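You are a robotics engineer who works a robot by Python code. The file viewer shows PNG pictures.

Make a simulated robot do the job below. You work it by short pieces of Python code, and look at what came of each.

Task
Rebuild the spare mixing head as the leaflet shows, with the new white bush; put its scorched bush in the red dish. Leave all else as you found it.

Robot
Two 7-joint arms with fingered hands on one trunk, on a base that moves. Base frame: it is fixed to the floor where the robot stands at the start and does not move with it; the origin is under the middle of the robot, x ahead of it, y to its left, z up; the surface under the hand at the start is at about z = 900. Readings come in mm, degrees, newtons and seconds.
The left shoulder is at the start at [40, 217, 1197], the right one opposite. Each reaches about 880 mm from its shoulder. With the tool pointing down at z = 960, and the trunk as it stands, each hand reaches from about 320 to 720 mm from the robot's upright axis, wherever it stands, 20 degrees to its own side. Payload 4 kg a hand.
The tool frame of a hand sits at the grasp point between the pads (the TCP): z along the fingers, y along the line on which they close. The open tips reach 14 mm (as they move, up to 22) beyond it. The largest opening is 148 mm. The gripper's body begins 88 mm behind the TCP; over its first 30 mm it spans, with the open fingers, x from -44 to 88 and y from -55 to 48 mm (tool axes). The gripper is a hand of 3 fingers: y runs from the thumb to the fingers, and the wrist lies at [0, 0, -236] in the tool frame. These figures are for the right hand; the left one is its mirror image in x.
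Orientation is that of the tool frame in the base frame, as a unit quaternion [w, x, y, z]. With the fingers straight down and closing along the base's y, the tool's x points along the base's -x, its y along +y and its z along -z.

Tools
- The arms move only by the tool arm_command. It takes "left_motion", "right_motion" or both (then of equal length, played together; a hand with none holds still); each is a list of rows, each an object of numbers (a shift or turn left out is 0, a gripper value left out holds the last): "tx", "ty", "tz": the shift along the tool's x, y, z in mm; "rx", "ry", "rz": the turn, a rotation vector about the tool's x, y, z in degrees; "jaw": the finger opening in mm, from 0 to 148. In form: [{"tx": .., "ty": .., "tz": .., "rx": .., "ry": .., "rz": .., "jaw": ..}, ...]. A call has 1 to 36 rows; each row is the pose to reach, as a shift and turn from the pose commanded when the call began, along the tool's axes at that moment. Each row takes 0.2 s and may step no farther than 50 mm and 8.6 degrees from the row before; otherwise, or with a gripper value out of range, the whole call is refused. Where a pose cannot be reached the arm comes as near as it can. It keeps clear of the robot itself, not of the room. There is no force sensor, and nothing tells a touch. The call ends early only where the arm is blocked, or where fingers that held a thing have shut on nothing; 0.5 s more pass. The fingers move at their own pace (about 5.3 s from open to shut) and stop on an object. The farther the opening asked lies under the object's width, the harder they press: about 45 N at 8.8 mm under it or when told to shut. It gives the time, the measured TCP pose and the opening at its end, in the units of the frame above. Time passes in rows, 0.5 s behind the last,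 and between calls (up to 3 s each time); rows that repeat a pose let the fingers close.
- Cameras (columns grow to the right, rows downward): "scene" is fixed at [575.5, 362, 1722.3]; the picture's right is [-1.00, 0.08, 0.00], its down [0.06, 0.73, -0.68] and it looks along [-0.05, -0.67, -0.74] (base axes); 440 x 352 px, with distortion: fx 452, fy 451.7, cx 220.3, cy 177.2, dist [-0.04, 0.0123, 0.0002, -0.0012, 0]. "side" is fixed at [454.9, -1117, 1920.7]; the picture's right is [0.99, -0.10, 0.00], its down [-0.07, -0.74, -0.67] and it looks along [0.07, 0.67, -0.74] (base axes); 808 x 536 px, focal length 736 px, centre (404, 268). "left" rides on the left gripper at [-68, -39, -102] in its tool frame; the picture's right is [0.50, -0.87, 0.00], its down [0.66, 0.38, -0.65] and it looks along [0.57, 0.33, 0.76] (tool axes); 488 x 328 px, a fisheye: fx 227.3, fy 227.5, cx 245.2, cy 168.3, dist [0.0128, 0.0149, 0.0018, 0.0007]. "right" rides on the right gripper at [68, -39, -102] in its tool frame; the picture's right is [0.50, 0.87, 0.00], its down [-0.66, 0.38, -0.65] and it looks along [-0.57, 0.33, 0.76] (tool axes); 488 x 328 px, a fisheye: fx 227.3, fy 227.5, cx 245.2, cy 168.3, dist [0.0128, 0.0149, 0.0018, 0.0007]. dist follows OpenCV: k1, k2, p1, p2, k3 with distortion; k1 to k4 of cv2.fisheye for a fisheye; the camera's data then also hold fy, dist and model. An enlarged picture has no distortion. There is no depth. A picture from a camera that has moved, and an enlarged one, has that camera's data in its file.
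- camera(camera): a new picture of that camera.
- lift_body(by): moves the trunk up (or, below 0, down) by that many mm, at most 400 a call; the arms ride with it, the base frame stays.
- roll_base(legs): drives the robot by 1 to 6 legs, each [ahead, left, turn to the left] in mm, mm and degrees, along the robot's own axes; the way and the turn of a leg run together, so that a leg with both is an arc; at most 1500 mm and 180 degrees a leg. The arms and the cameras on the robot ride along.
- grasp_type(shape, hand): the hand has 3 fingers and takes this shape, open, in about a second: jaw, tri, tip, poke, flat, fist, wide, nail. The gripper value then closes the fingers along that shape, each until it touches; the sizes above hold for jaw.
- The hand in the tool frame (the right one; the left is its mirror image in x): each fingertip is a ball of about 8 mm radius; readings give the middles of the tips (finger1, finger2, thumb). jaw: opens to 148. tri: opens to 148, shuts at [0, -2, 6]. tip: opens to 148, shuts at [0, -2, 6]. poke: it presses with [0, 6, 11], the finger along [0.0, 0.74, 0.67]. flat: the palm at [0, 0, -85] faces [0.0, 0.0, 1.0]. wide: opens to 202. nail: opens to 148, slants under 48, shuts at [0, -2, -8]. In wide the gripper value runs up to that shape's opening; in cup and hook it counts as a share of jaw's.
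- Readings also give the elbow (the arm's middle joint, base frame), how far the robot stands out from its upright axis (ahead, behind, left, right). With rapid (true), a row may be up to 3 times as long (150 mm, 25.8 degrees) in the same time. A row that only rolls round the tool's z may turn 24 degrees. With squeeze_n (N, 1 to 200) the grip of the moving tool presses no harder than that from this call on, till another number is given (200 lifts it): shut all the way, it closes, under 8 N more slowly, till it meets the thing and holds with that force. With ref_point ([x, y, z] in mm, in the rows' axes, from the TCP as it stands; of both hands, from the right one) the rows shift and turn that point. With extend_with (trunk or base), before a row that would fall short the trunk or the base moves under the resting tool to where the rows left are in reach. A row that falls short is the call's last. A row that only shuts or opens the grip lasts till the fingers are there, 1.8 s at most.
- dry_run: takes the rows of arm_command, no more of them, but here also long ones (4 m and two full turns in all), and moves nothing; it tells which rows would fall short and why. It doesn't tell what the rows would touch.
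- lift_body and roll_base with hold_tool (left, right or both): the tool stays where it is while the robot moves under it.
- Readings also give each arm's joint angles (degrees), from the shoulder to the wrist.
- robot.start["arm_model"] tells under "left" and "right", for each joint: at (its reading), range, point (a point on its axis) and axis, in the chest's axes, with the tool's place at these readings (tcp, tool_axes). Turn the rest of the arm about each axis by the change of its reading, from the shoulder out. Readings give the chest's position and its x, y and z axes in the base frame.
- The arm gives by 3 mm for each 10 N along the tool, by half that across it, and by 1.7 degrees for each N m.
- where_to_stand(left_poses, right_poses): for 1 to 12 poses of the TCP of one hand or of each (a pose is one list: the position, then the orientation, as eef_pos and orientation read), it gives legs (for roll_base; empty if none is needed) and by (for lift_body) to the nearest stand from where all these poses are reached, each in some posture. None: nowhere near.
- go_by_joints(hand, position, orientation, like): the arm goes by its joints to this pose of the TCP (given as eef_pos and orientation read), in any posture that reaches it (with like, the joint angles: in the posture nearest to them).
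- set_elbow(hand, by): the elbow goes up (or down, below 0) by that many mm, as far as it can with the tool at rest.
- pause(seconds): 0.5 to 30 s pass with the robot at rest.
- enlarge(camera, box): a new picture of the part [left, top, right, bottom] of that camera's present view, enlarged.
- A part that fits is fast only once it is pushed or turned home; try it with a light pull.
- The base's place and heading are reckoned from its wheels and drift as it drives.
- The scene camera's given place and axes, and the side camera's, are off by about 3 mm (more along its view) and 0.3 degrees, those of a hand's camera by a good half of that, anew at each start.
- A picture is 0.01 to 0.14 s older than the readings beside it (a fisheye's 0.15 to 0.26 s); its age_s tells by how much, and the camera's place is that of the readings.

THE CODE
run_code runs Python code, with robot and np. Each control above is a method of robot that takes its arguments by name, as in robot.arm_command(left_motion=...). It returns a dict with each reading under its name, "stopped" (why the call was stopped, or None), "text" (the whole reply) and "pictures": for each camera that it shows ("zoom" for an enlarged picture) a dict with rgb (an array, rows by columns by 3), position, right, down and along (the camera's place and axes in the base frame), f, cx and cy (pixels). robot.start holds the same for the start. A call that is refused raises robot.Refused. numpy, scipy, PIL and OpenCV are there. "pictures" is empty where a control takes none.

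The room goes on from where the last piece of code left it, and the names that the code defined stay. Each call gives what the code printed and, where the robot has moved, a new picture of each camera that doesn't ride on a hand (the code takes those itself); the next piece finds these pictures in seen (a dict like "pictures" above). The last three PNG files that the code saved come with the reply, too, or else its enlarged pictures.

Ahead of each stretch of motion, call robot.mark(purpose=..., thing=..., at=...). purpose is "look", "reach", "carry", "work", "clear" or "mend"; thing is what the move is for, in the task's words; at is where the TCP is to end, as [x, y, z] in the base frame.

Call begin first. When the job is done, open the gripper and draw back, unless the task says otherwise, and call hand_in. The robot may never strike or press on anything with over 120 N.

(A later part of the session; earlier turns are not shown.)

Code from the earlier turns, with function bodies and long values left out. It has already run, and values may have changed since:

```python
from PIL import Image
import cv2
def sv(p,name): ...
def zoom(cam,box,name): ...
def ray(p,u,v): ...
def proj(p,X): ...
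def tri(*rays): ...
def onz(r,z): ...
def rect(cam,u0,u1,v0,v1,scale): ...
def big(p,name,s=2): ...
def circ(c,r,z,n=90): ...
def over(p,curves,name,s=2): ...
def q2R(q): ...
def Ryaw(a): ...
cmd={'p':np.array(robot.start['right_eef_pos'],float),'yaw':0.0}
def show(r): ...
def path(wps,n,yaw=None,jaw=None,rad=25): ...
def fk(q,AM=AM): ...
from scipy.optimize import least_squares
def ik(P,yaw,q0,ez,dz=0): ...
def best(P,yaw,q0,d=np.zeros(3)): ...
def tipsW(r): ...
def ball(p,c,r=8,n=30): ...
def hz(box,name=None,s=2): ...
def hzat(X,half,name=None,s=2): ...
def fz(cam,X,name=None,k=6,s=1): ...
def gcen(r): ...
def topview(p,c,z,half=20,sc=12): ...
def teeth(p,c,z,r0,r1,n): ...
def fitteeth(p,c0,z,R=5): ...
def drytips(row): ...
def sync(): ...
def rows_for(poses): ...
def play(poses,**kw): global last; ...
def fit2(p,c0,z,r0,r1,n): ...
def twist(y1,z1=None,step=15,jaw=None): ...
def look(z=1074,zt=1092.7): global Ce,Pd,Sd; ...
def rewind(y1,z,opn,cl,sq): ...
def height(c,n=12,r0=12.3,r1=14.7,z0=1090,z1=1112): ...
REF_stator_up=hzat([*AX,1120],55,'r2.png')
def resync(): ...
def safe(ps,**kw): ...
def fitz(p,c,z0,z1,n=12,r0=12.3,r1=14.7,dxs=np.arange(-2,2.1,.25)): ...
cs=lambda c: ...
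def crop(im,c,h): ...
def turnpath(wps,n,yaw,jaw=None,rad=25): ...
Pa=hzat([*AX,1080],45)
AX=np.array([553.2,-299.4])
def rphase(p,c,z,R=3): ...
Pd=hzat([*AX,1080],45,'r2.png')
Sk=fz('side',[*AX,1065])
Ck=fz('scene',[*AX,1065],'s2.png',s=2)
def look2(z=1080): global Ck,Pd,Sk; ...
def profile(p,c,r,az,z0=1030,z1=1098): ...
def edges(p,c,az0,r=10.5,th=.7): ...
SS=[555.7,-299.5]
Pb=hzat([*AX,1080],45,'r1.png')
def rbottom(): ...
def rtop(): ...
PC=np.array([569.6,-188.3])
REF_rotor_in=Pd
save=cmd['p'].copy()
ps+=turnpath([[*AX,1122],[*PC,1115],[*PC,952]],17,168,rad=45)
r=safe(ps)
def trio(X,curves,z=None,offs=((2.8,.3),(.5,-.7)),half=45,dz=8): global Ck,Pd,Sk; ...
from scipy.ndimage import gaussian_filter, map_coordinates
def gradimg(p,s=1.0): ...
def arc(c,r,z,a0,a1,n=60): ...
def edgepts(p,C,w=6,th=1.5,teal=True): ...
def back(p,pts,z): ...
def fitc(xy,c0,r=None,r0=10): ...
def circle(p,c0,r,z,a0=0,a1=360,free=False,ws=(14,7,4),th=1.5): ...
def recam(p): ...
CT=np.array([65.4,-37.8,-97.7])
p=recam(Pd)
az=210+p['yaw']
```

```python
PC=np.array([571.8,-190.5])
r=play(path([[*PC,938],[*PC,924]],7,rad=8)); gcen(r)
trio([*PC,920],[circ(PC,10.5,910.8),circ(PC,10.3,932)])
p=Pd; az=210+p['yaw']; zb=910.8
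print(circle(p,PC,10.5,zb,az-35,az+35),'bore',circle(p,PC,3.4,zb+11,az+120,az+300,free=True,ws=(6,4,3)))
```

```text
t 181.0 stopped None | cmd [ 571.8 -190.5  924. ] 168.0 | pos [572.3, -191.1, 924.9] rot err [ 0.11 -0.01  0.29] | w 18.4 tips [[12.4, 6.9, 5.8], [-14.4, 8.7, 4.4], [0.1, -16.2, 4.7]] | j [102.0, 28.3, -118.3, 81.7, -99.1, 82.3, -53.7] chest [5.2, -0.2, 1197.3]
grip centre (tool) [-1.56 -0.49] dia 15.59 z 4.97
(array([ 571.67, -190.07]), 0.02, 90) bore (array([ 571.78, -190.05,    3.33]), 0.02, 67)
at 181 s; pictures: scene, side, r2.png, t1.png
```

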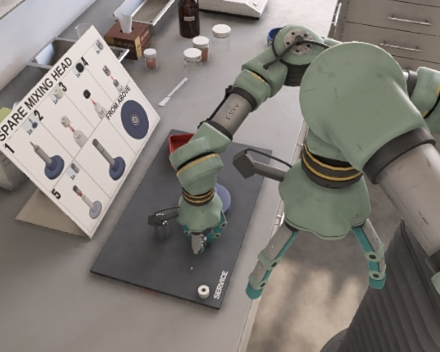

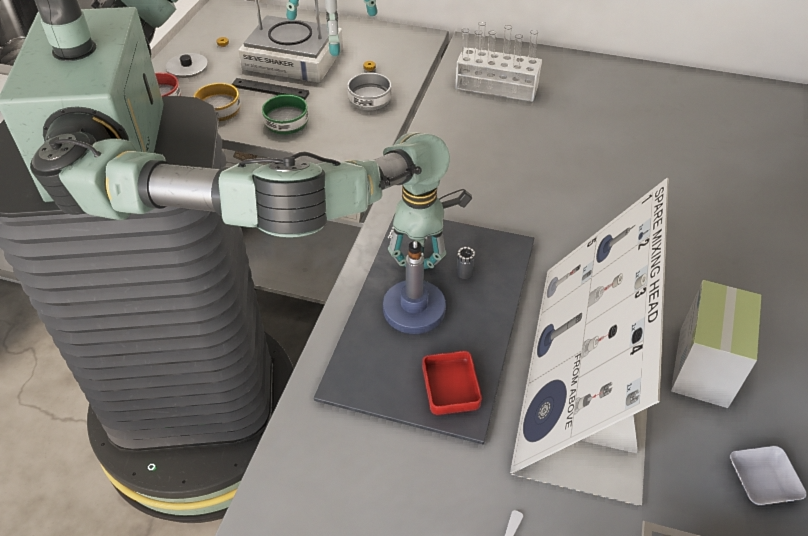

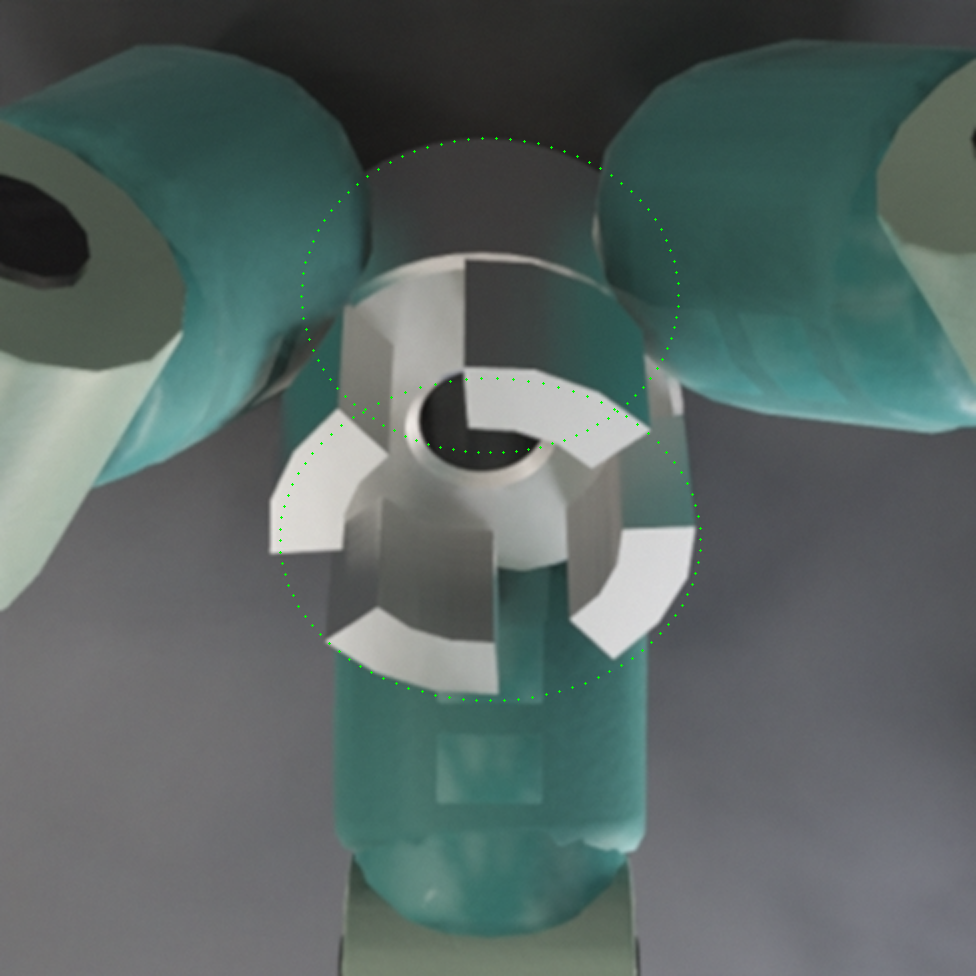

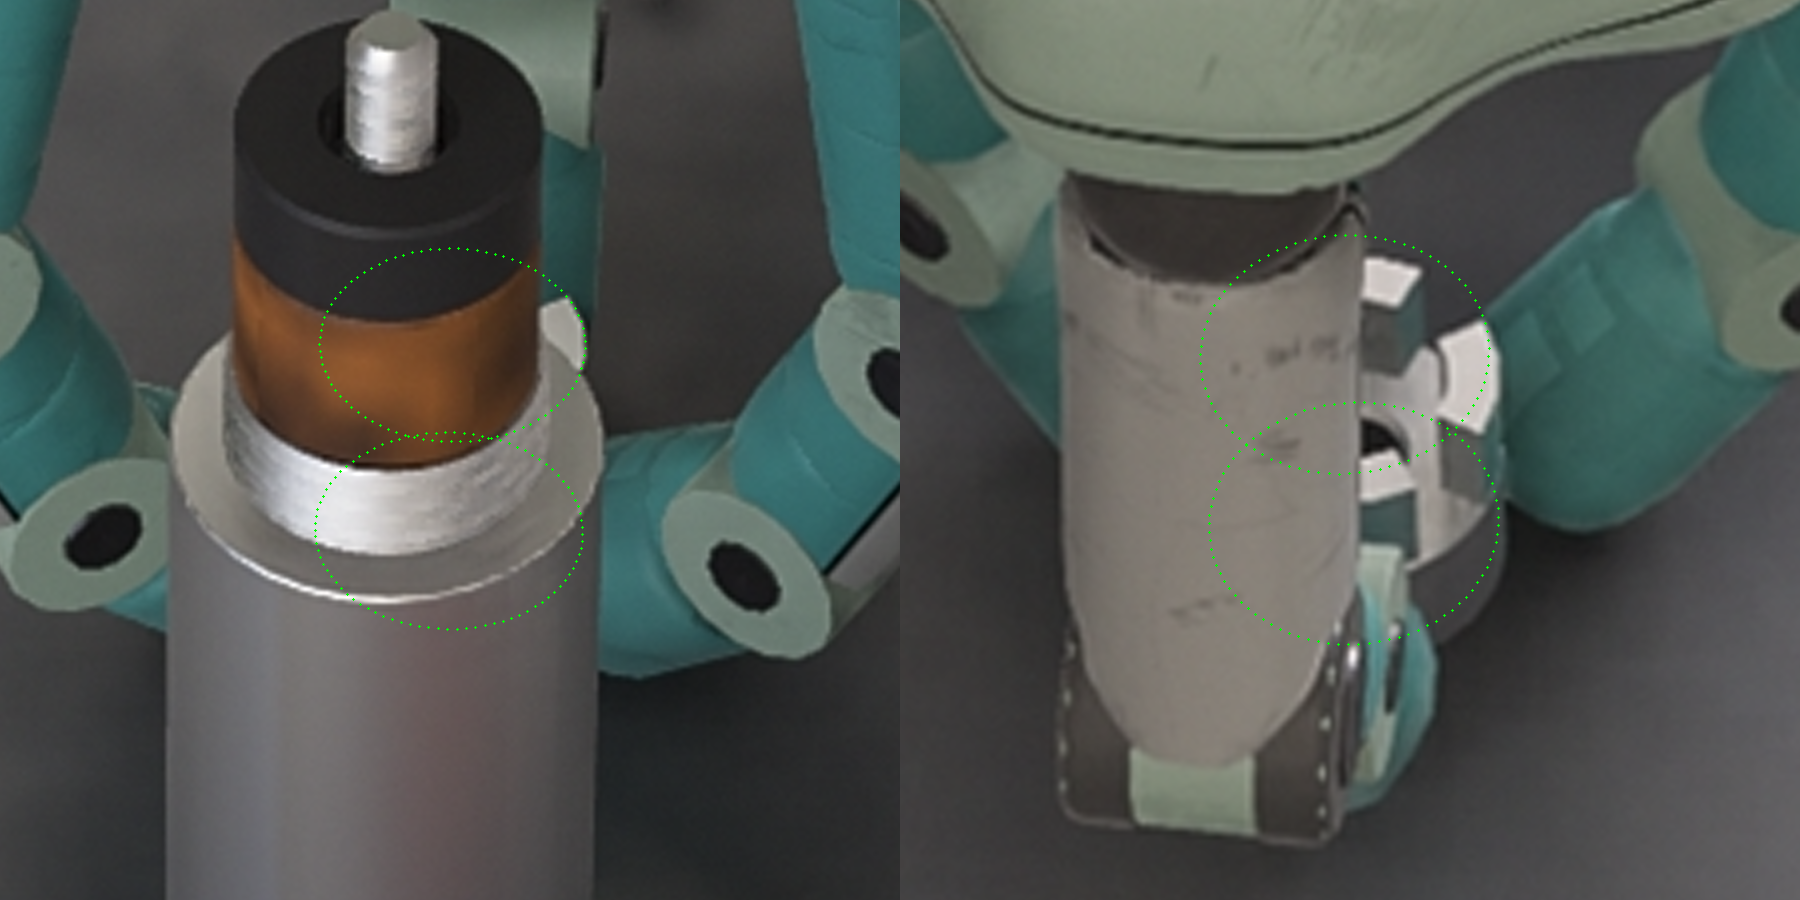

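```python
def shift(p1,p2,X,half=22):
    u,v=proj(p1,X); u,v=int(u),int(v); T=p1['rgb'][v-half:v+half,u-half:u+half]
    T=cv2.resize(T,None,fx=4,fy=4,interpolation=cv2.INTER_CUBIC); I=cv2.resize(p2['rgb'],None,fx=4,fy=4,interpolation=cv2.INTER_CUBIC)
    m=cv2.matchTemplate(I,T,cv2.TM_CCOEFF_NORMED); _,mx,_,(a,b)=cv2.minMaxLoc(m)
    o,d=ray(p1,u,v); A=o+d*(X[1]-o[1])/d[1]; o,d=ray(p2,a/4+half,b/4+half); B=o+d*(X[1]-o[1])/d[1]
    return (B-A).round(2),round(mx,2)
C1,S1=Ck,Sk
r=play(path([[*PC,921.5]],2)); 
C2=fz('scene',[*PC,920]); S2=fz('side',[*PC,920])
print('rotor',shift(C1,C2,np.array([563,-190,928]),12),'finger side',shift(S1,S2,np.array([597,-213,930])))
robot.mark(purpose='clear',thing='rotor',at=[*PC,923])
r=play([([*PC,922],168,32),([*PC,923],168,32)]); gcen(r)
trio([*PC,920],[circ(PC,10.5,908.5),circ(PC,10.3,929.7)])
print('rotor',shift(C1,Ck,np.array([563,-190,928]),12))
p=Pd; az=210+p['yaw']; zb=908.5
print(circle(p,PC,10.5,zb,az-35,az+35),'bore',circle(p,PC,3.4,zb+11,az+120,az+300,free=True,ws=(9,4,3)))
```

```text
t 181.5 stopped None | cmd [ 571.8 -190.5  921.5] 168.0 | pos [572.3, -191.3, 924.6] rot err [ 0.23 -0.02  0.29] | w 18.6 tips [[13.5, 6.7, 4.9], [-15.4, 8.0, 5.0], [0.1, -16.2, 4.7]] | j [102.0, 28.4, -118.3, 81.9, -99.2, 82.2, -53.6] chest [5.1, -0.2, 1197.4]
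rotor (array([ 0.09,  0.  , -0.14]), 0.99) finger side (array([ 0.09,  0.  , -0.35]), 1.0)
t 183.4 stopped None | cmd [ 571.8 -190.5  923. ] 168.0 | pos [571.7, -190.2, 924.4] rot err [0.24 0.09 0.29] | w 30.6 tips [[17.1, 10.3, 4.2], [-16.9, 9.0, 3.8], [-0.4, -19.9, 3.8]] | j [101.9, 28.5, -118.3, 82.0, -99.2, 82.1, -53.5] chest [5.5, -0.4, 1197.3]
grip centre (tool) [ 0.48 -0.24] dia 23.36 z 3.93
rotor (array([-0.06,  0.  , -1.1 ]), 0.98)
(array([ 570.69, -189.67]), 0.02, 90) bore (array([ 570.38, -189.77,    3.41]), 0.02, 68)
at 183 s; pictures: scene, side, r2.png, t1.png
```

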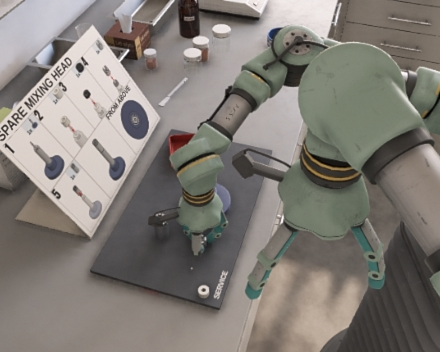

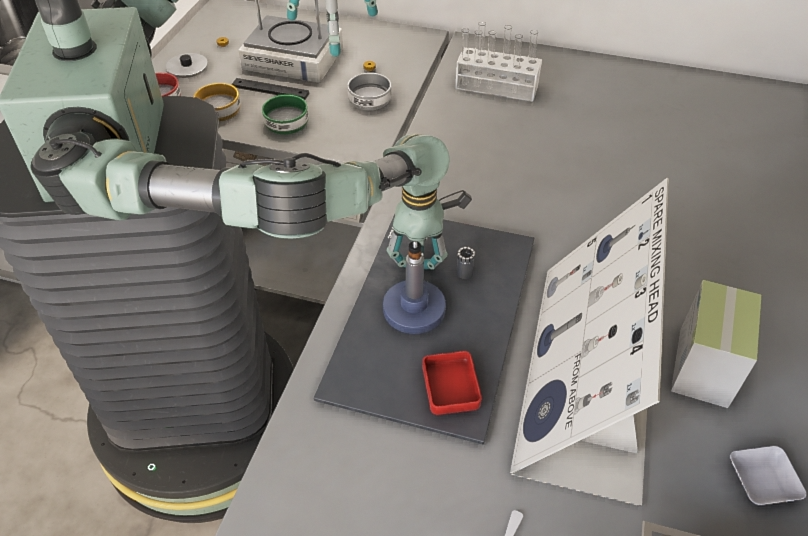

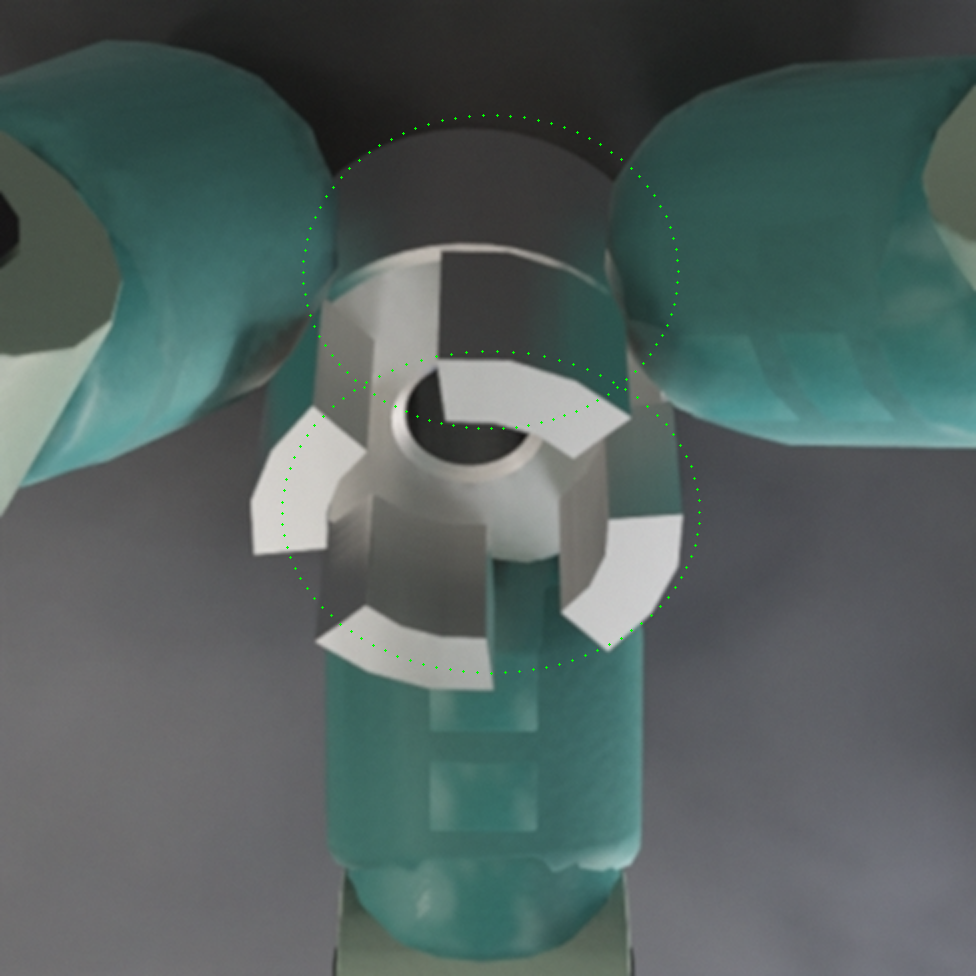

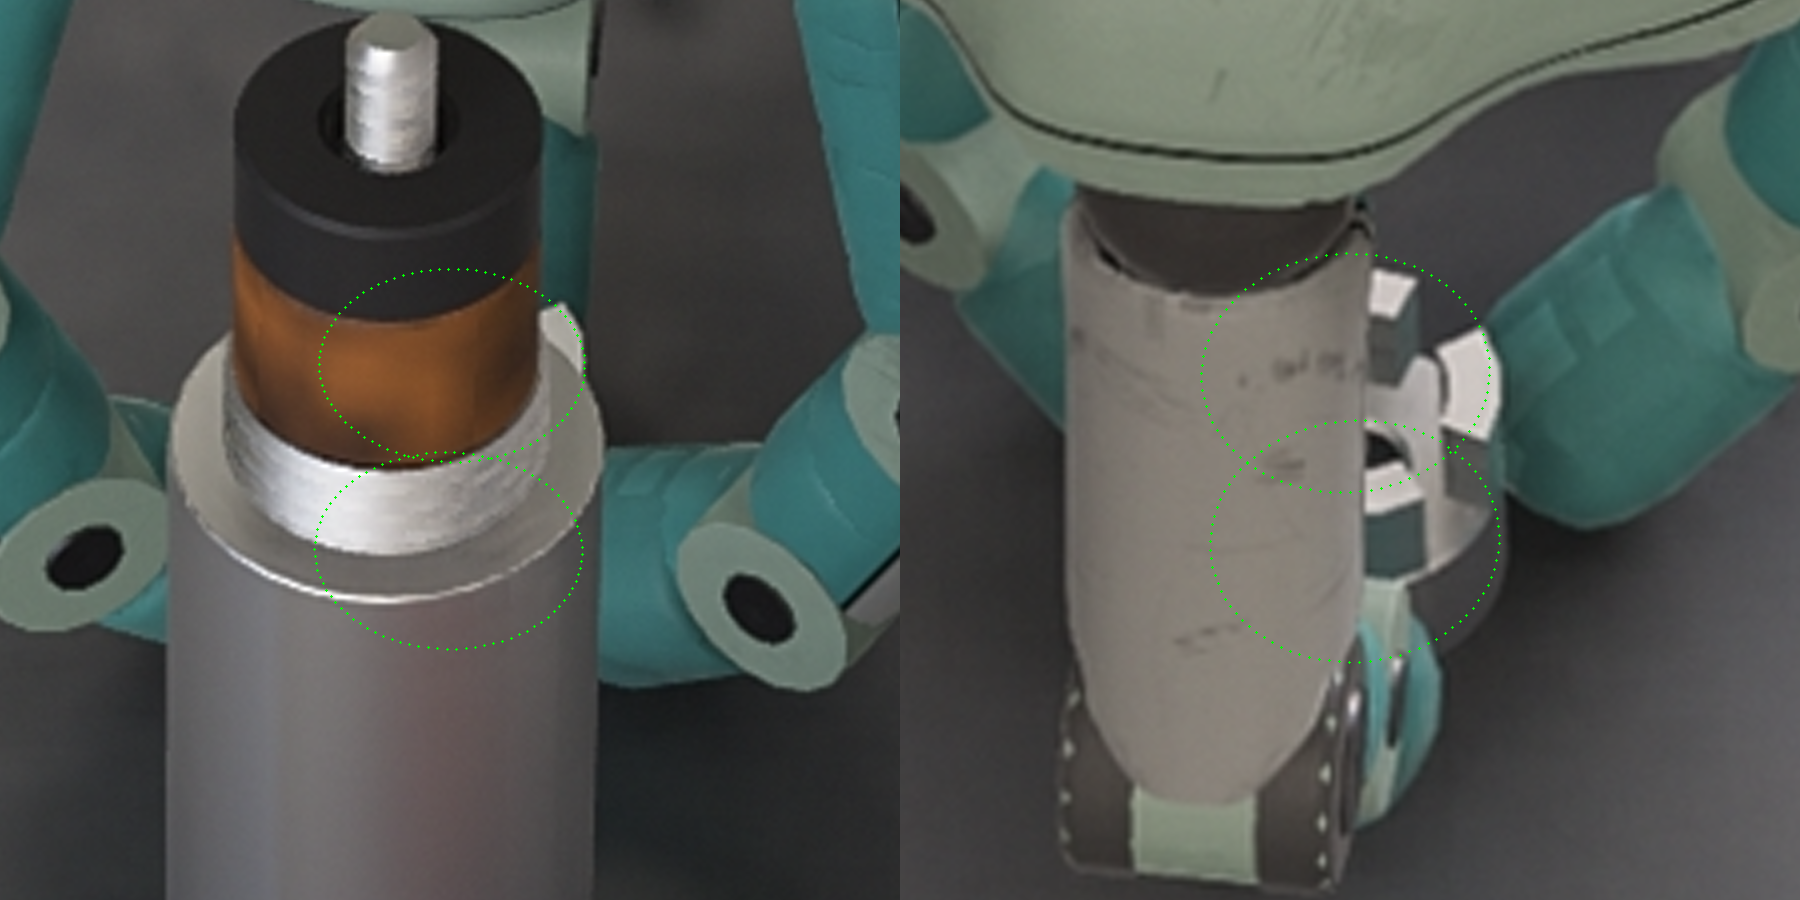

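```python
r=play([([*PC,z],168,36) for z in (925,926.5,927.5,928.5,930)]); gcen(r)
trio([*PC,920],[circ(PC,10.5,908.5),circ(PC,10.3,929.7)])
print('rotor',shift(C1,Ck,np.array([563,-190,928]),12))
p=Pd; az=210+p['yaw']; zb=908.5
print(circle(p,PC,10.5,zb,az-35,az+35),'bore',circle(p,PC,3.4,zb+11,az+120,az+300,free=True,ws=(9,4,3)))
```

```text
t 185.0 stopped None | cmd [ 571.8 -190.5  930. ] 168.0 | pos [571.7, -189.3, 930.0] rot err [0.24 0.09 0.29] | w 35.8 tips [[23.5, 12.7, 6.1], [-21.6, 12.8, 6.0], [0.6, -26.3, 6.4]] | j [102.6, 28.5, -118.2, 82.0, -98.9, 82.8, -54.0] chest [5.6, -0.2, 1197.3]
grip centre (tool) [ 0.92 -0.27] dia 36.07 z 6.17
rotor (array([-0.08,  0.  , -0.48]), 0.95)
Traceback (most recent call last):
  File "code52", line 6, in <module>
    print(circle(p,PC,10.5,zb,az-35,az+35),'bore',circle(p,PC,3.4,zb+11,az+120,az+300,free=True,ws=(9,4,3)))
                                                  ~~~~~~^^^^^^^^^^^^^^^^^^^^^^^^^^^^^^^^^^^^^^^^^^^^^^^^^^^
  File "code48", line 31, in circle
    pts=edgepts(p,arc(c,rr,z,a0,a1,90),w,th); x,e,n=fitc(back(p,pts,z),c,None if free else r,rr); c=x[:2]
                                                    ~~~~^^^^^^^^^^^^^^^^^^^^^^^^^^^^^^^^^^^^^^^^
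  File "code48", line 25, in fitc
    s=least_squares(lambda x:np.linalg.norm(xy-x[:2],axis=1)-x[2],[c0[0],c0[1],r0],loss='cauchy',f_scale=.12)
  File "code48", line 25, in <lambda>
    s=least_squares(lambda x:np.linalg.norm(xy-x[:2],axis=1)-x[2],[c0[0],c0[1],r0],loss='cauchy',f_scale=.12)
                                            ~~^~~~~~
ValueError: operands could not be broadcast together with shapes (0,) (2,)
at 185 s; pictures: scene, side, r2.png, t1.png
```

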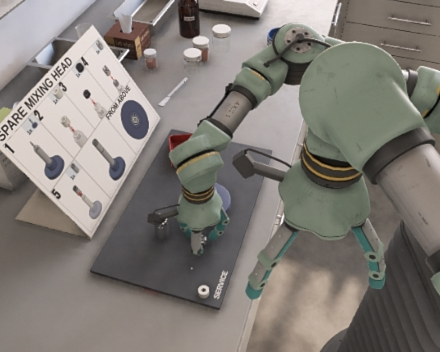

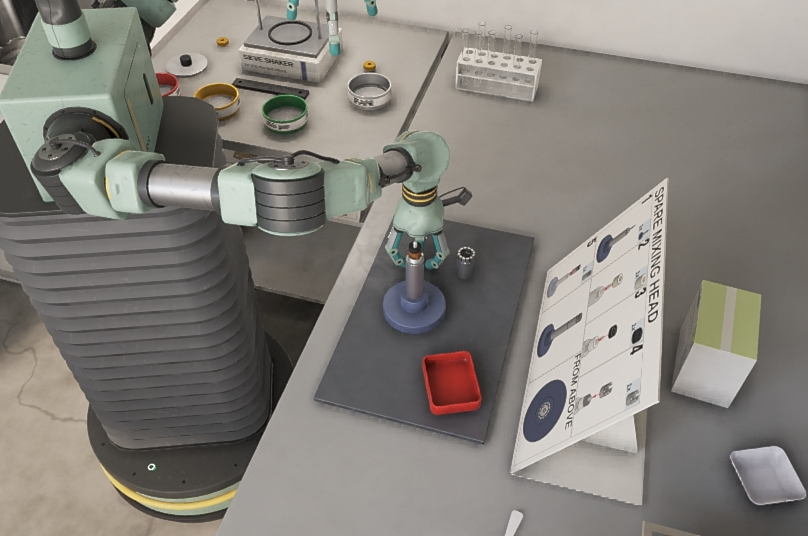

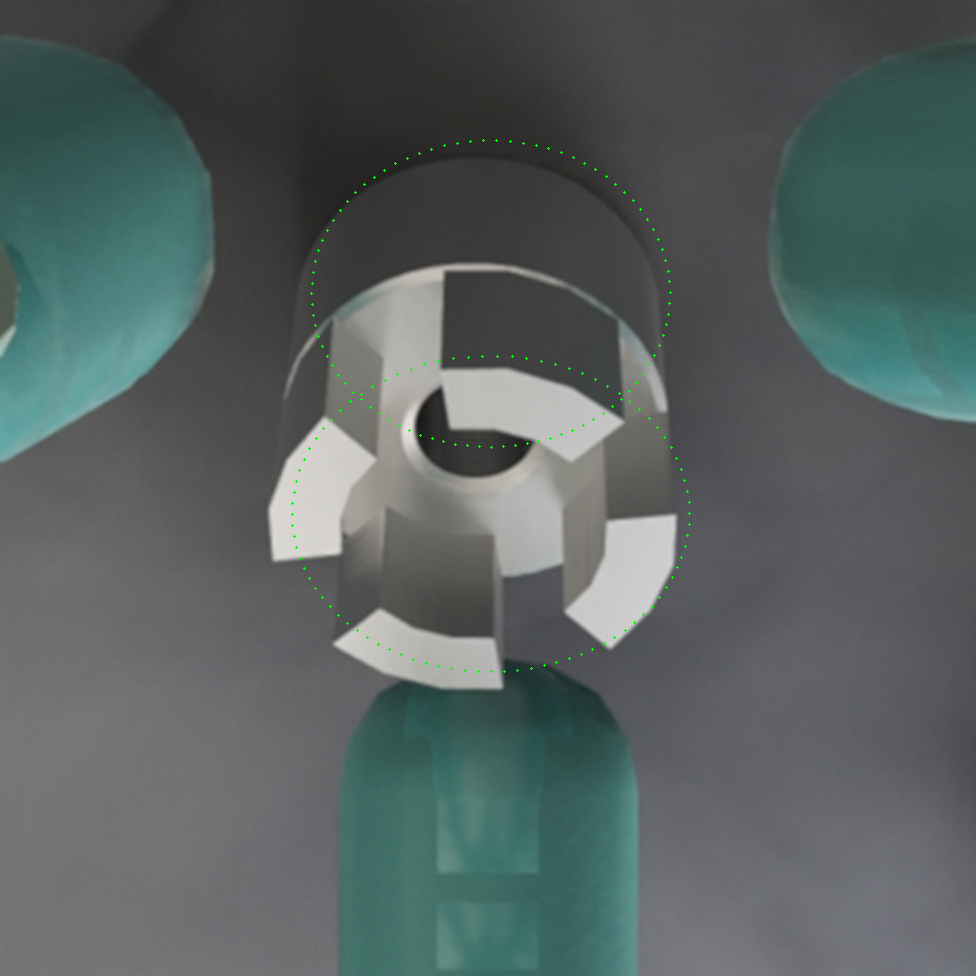

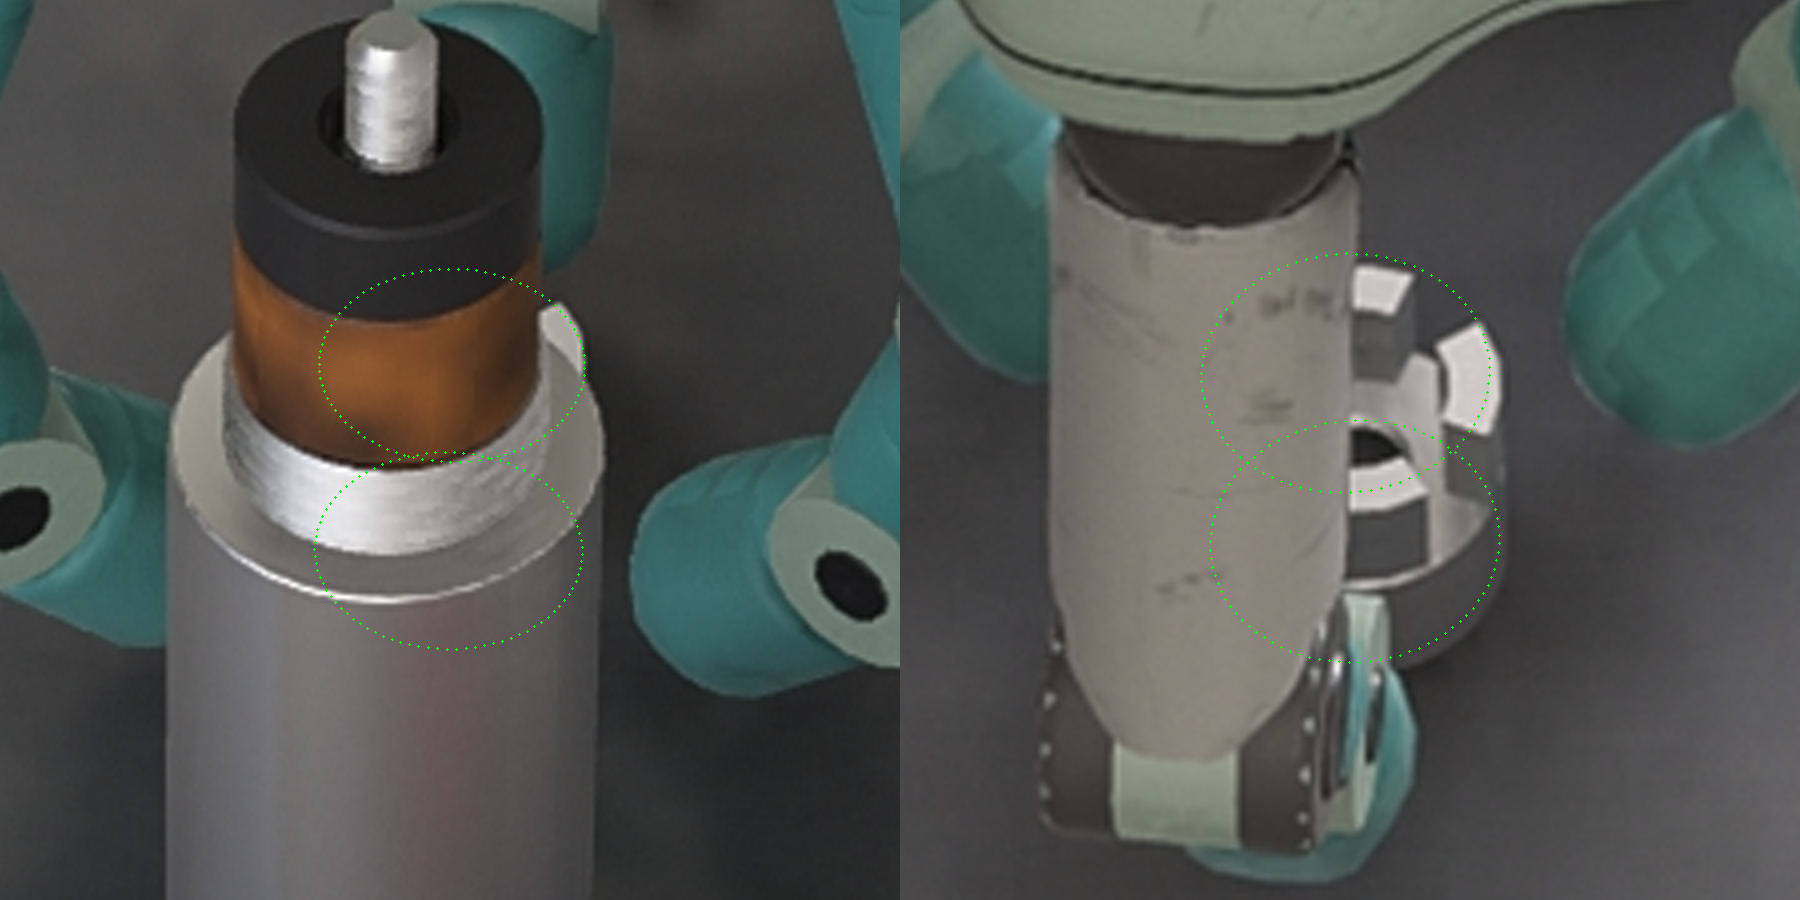

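```python
AX=np.array([553.3,-299.0])
ROT_PARK=(Pd,Ck)
robot.mark(purpose='reach',thing='black seal ring on the shaft',at=[*AX,1076])
r=safe(path([[*PC,1118],[*AX,1118],[*AX,1076]],16,jaw=32,rad=35)); gcen(r)
Pa=hzat([*AX,1068],45,'r1.png'); az=210+cmd['yaw']; print('shoulder',circle(Pa,AX,15,1038.5,az-60,az+60))
r=play([([*AX,1076],168,12)]*2,squeeze_n=6); gcen(r)
trio([*AX,1066],[circ(AX,10.5,1071),circ(AX,15,1038.7)],dz=2)
```

```text
t 188.6 stopped None | cmd [ 553.3 -299.  1076. ] 168.0 | pos [552.6, -298.6, 1075.9] rot err [ 0.01  0.11 -0.06] | w 33.1 tips [[19.8, 11.6, 5.5], [-21.1, 11.9, 4.9], [0.2, -23.7, 5.9]] | j [120.8, 39.8, -121.8, 82.2, -96.4, 100.0, -74.4] chest [5.3, -0.8, 1197.3]
grip centre (tool) [-0.74 -0.09] dia 31.26 z 5.43
shoulder (array([ 553.19, -299.53]), 0.03, 90)
t 190.0 stopped None | cmd [ 553.3 -299.  1076. ] 168.0 | pos [554.6, -298.7, 1075.0] rot err [ 0.01  0.11 -0.06] | w 19.5 tips [[12.8, 8.4, 4.9], [-15.2, 7.9, 5.3], [-0.2, -15.6, 5.0]] | j [120.7, 39.8, -121.8, 82.1, -96.4, 99.9, -74.3] chest [5.3, -0.8, 1197.3]
grip centre (tool) [-1.06  0.39] dia 16.02 z 5.07
at 190 s; pictures: scene, side, r1.png, r2.png, t1.png
```

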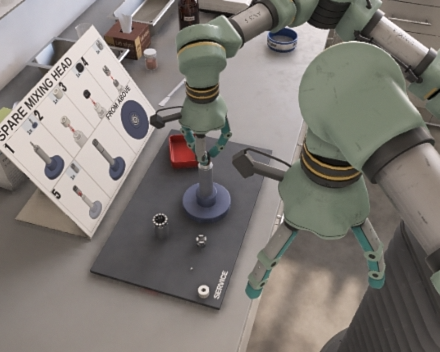

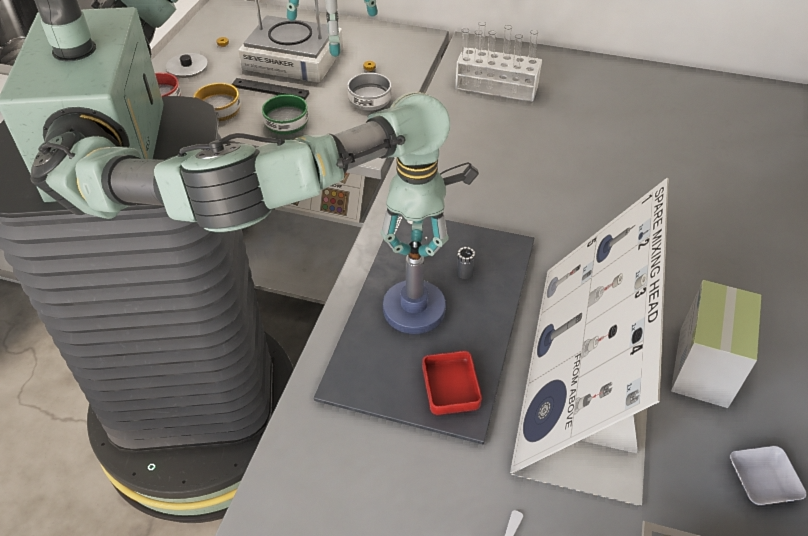

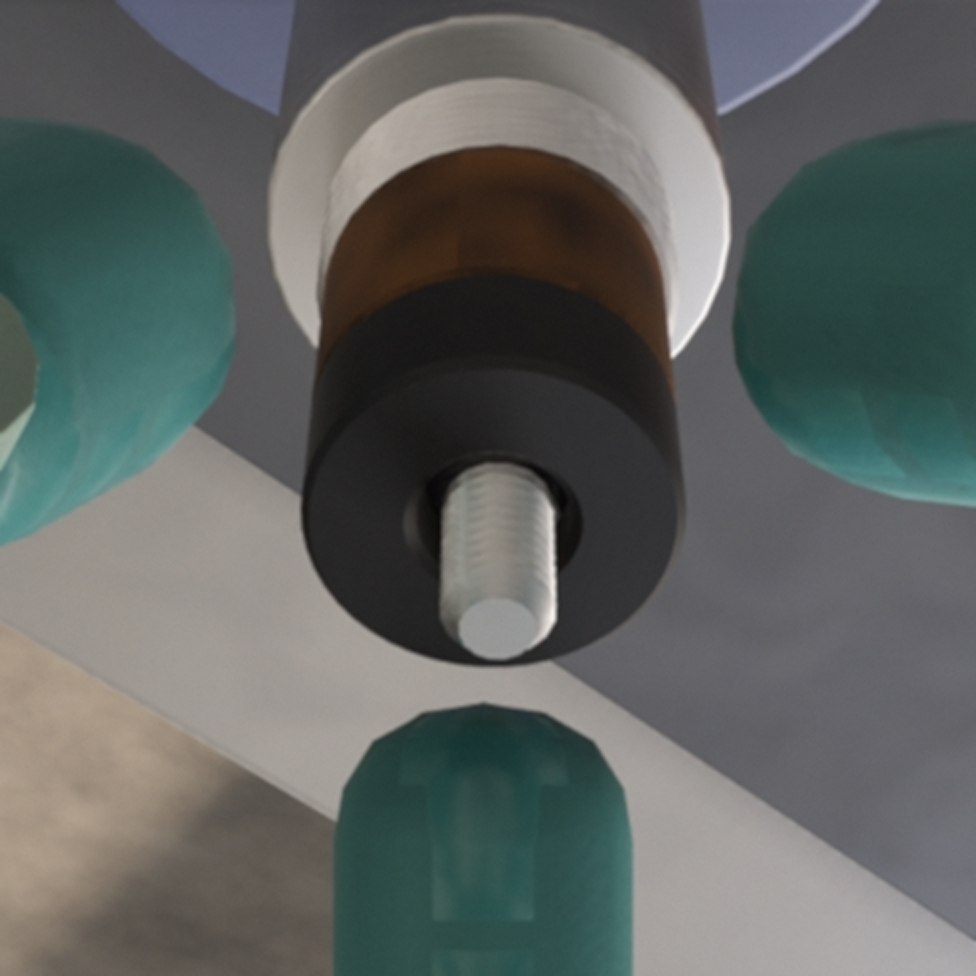

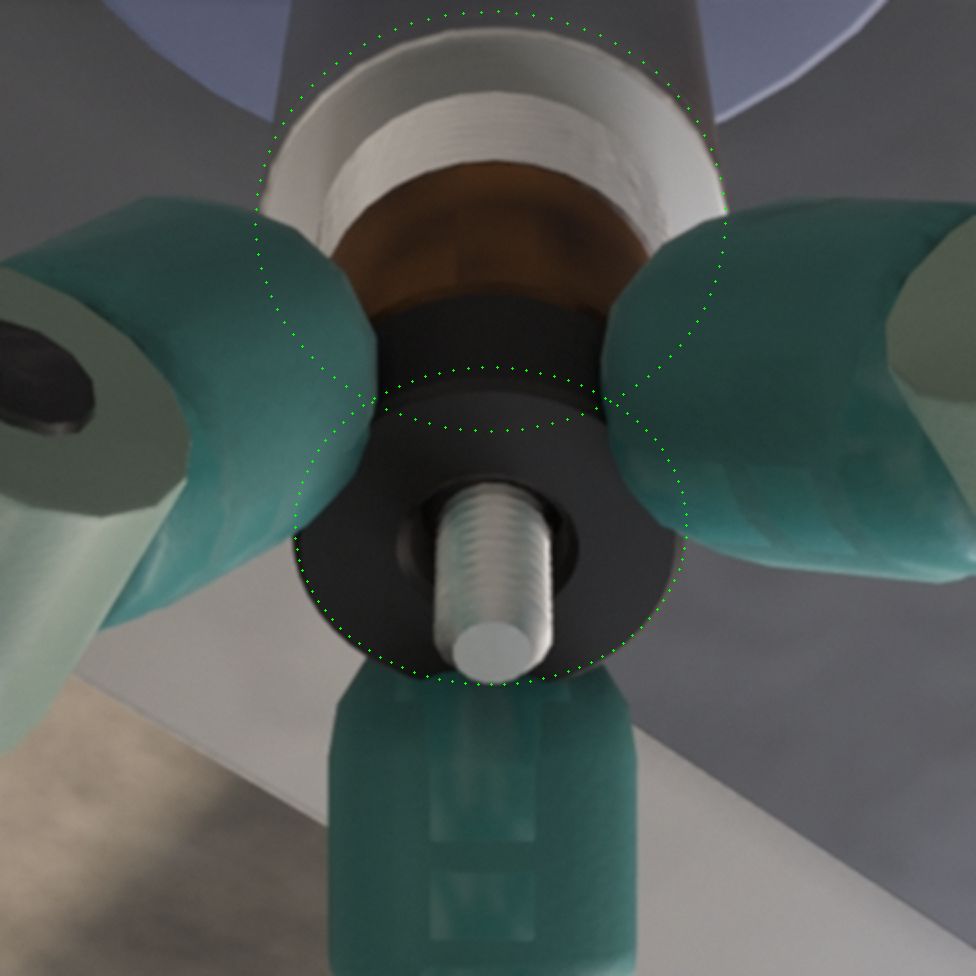

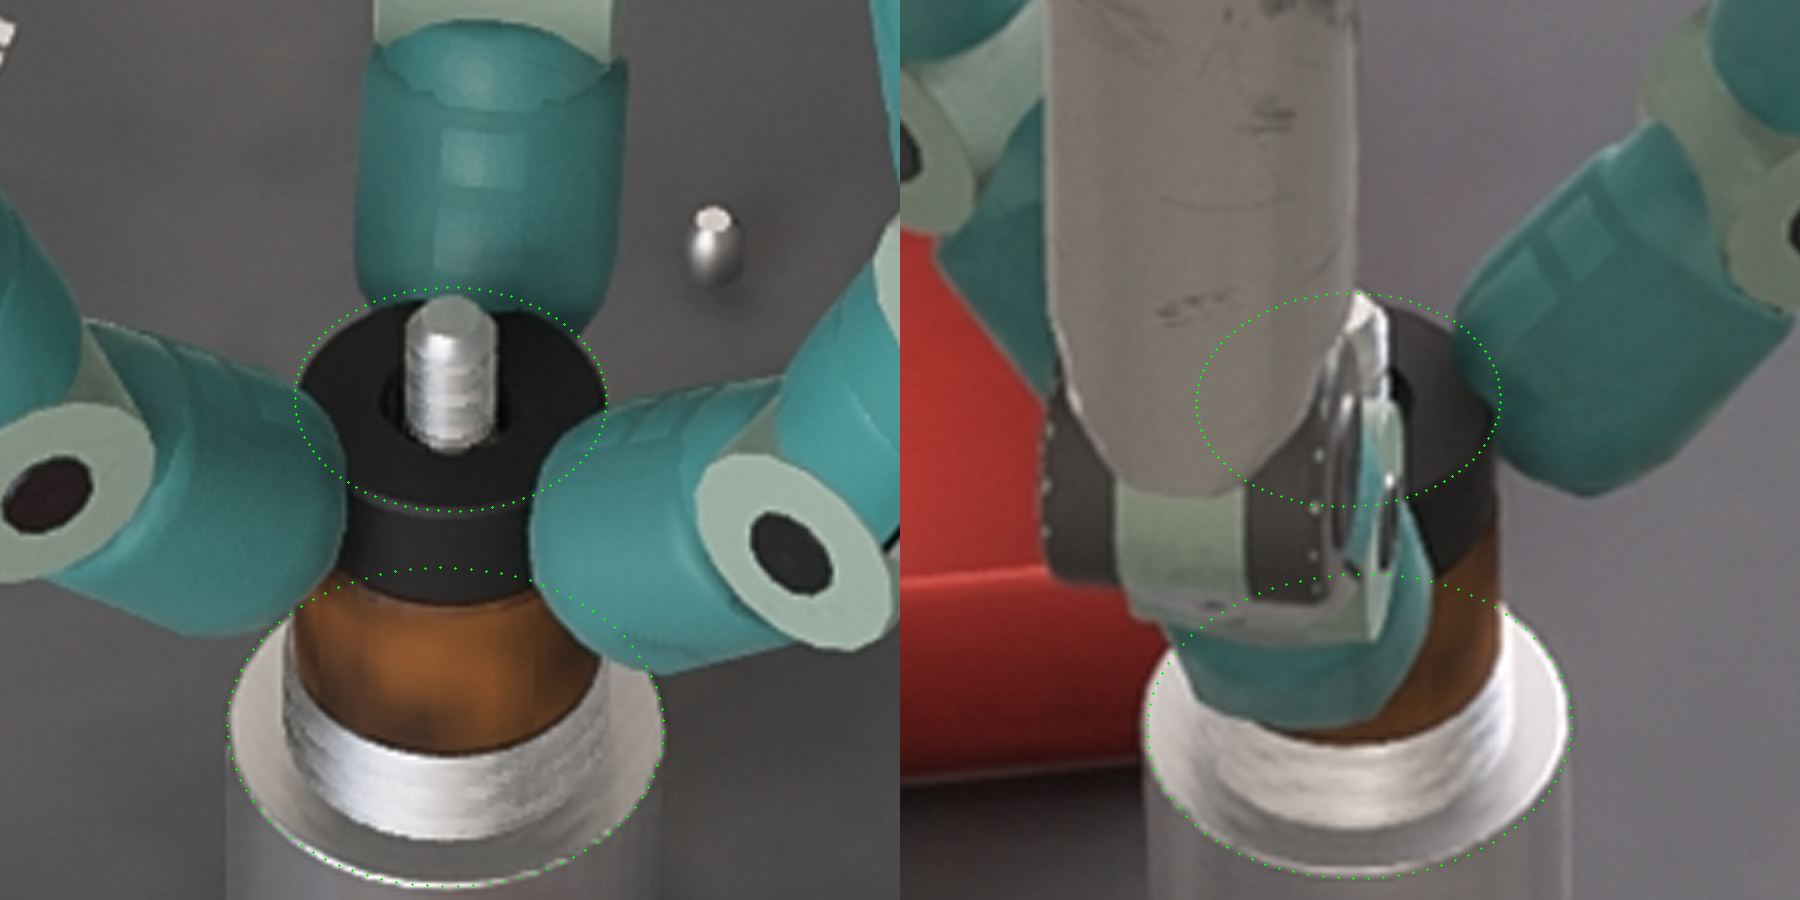

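```python
PA=np.array([597.2,-130.2])
robot.mark(purpose='carry',thing='black seal ring: lift it off and park it on a peg',at=[*PA,925])
r=play(path([[*AX,1089]],5)); gcen(r)
trio([*AX,1072],[circ(AX,10.5,1084),circ(AX,15,1038.7)],dz=9)
```

```text
t 191.3 stopped None | cmd [ 553.3 -299.  1089. ] 168.0 | pos [552.7, -298.9, 1089.5] rot err [ 0.01  0.11 -0.06] | w 19.5 tips [[12.8, 8.4, 4.9], [-15.2, 7.9, 5.3], [-0.2, -15.6, 5.0]] | j [122.1, 39.4, -122.0, 81.3, -96.1, 101.6, -75.8] chest [5.3, -0.7, 1197.3]
grip centre (tool) [-1.06  0.39] dia 16.02 z 5.07
at 191 s; pictures: scene, side, r2.png, t1.png
```

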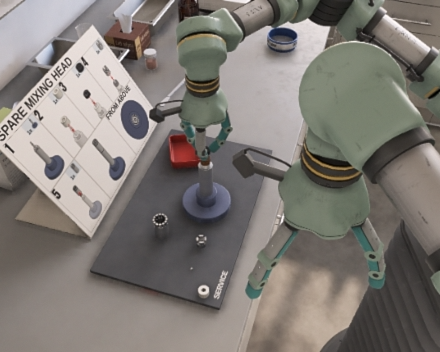

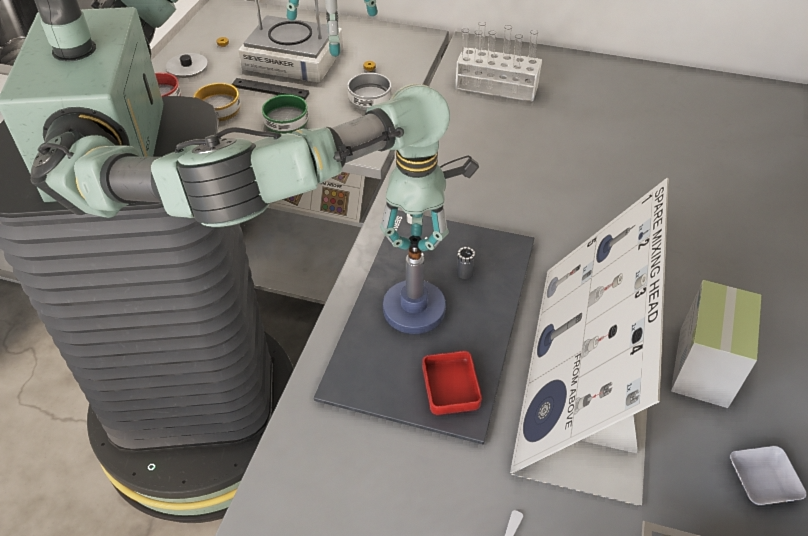

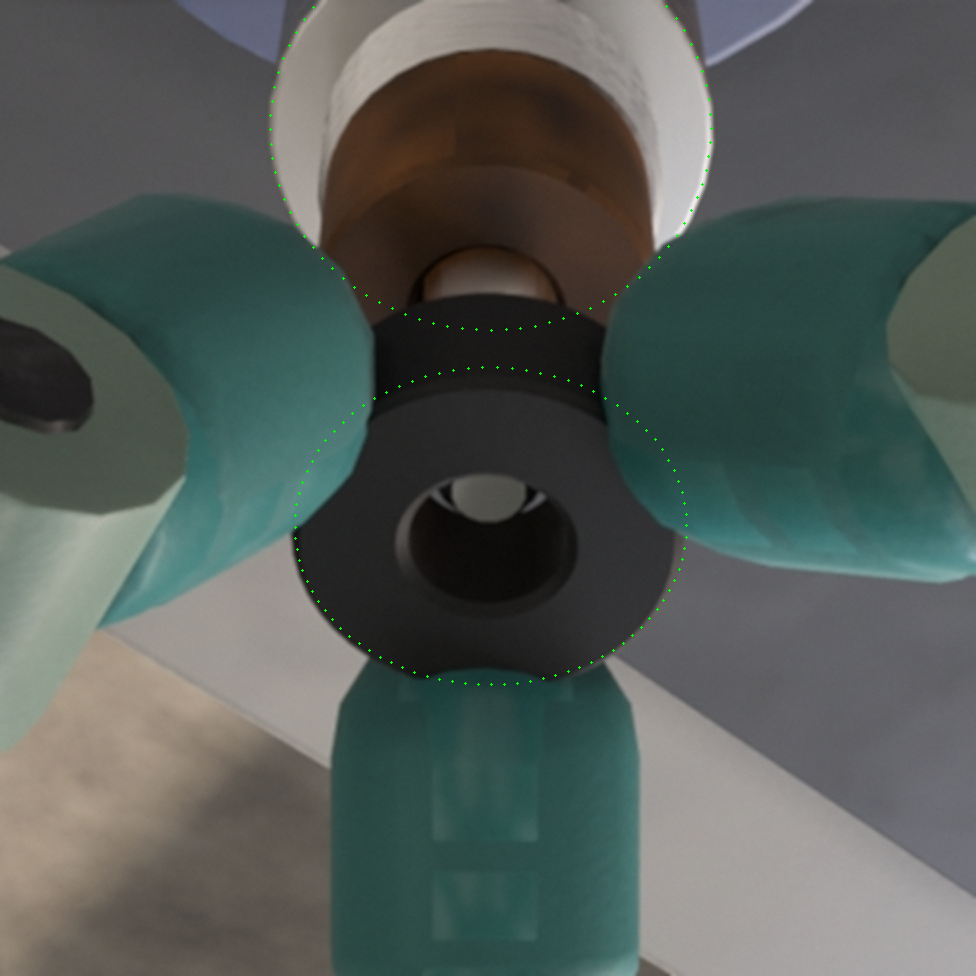

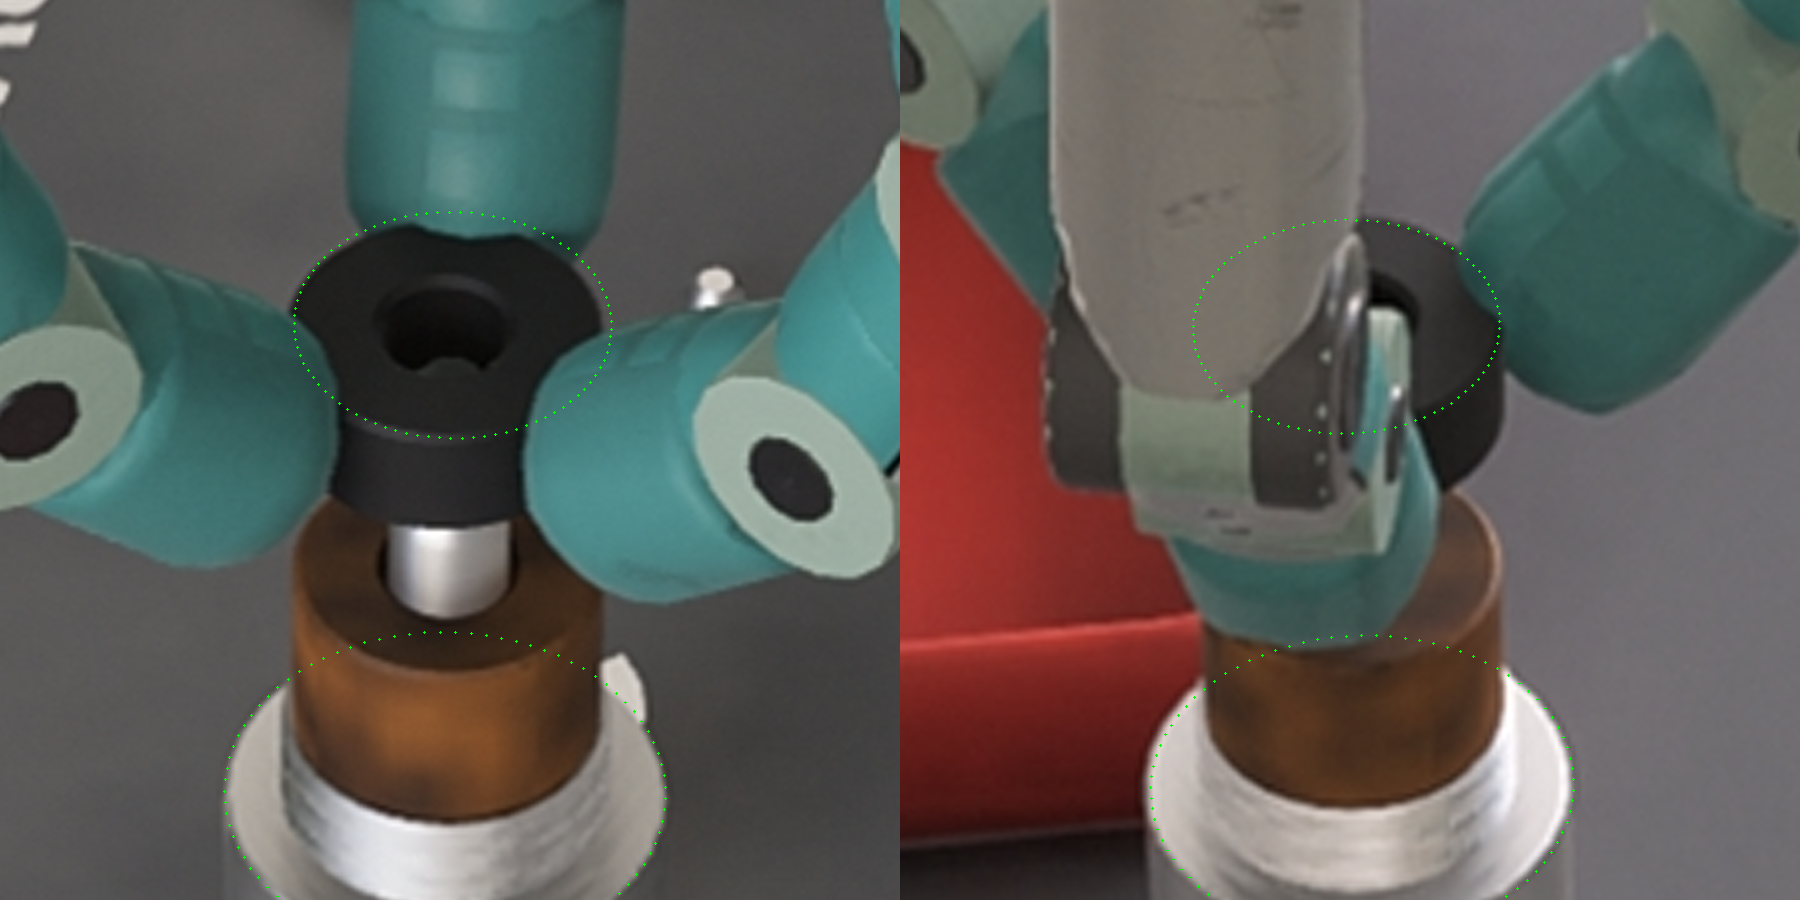

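```python
REF_seal=Pd
ps=[([*AX,z],168,None) for z in (1091,1096,1103)]
save=cmd['p'].copy(); cmd['p']=np.array([*AX,1103.])
ps+=path([[*AX,1120],[*PA,1100],[*PA,952]],16,yaw=152,rad=60); cmd['p']=save
r=safe(ps); gcen(r)
trio([*PA,930],[circ(PA,10.5,947.7),circ(PA,1.2,915,12)])
p=Pd; az=210+p['yaw']
print('seal',circle(p,PA,4.4,947.2,az-60,az+60,th=.5),circle(p,PA,10.5,938.7,az-30,az+30,th=.5))
```

```text
t 195.8 stopped None | cmd [ 597.2 -130.2  952. ] 152.0 | pos [596.6, -129.7, 951.2] rot err [-0.08  0.14  0.12] | w 18.8 tips [[14.1, 7.1, 4.8], [-14.3, 7.7, 5.0], [-0.2, -15.6, 5.0]] | j [103.0, 18.5, -117.1, 71.8, -95.7, 86.5, -39.9] chest [6.3, 0.9, 1196.0]
grip centre (tool) [-0.25  0.29] dia 15.77 z 4.93
seal (array([ 597.22, -129.91]), 0.03, 88) (array([ 597.05, -130.02]), 0.03, 90)
at 196 s; pictures: scene, side, r2.png, t1.png
```

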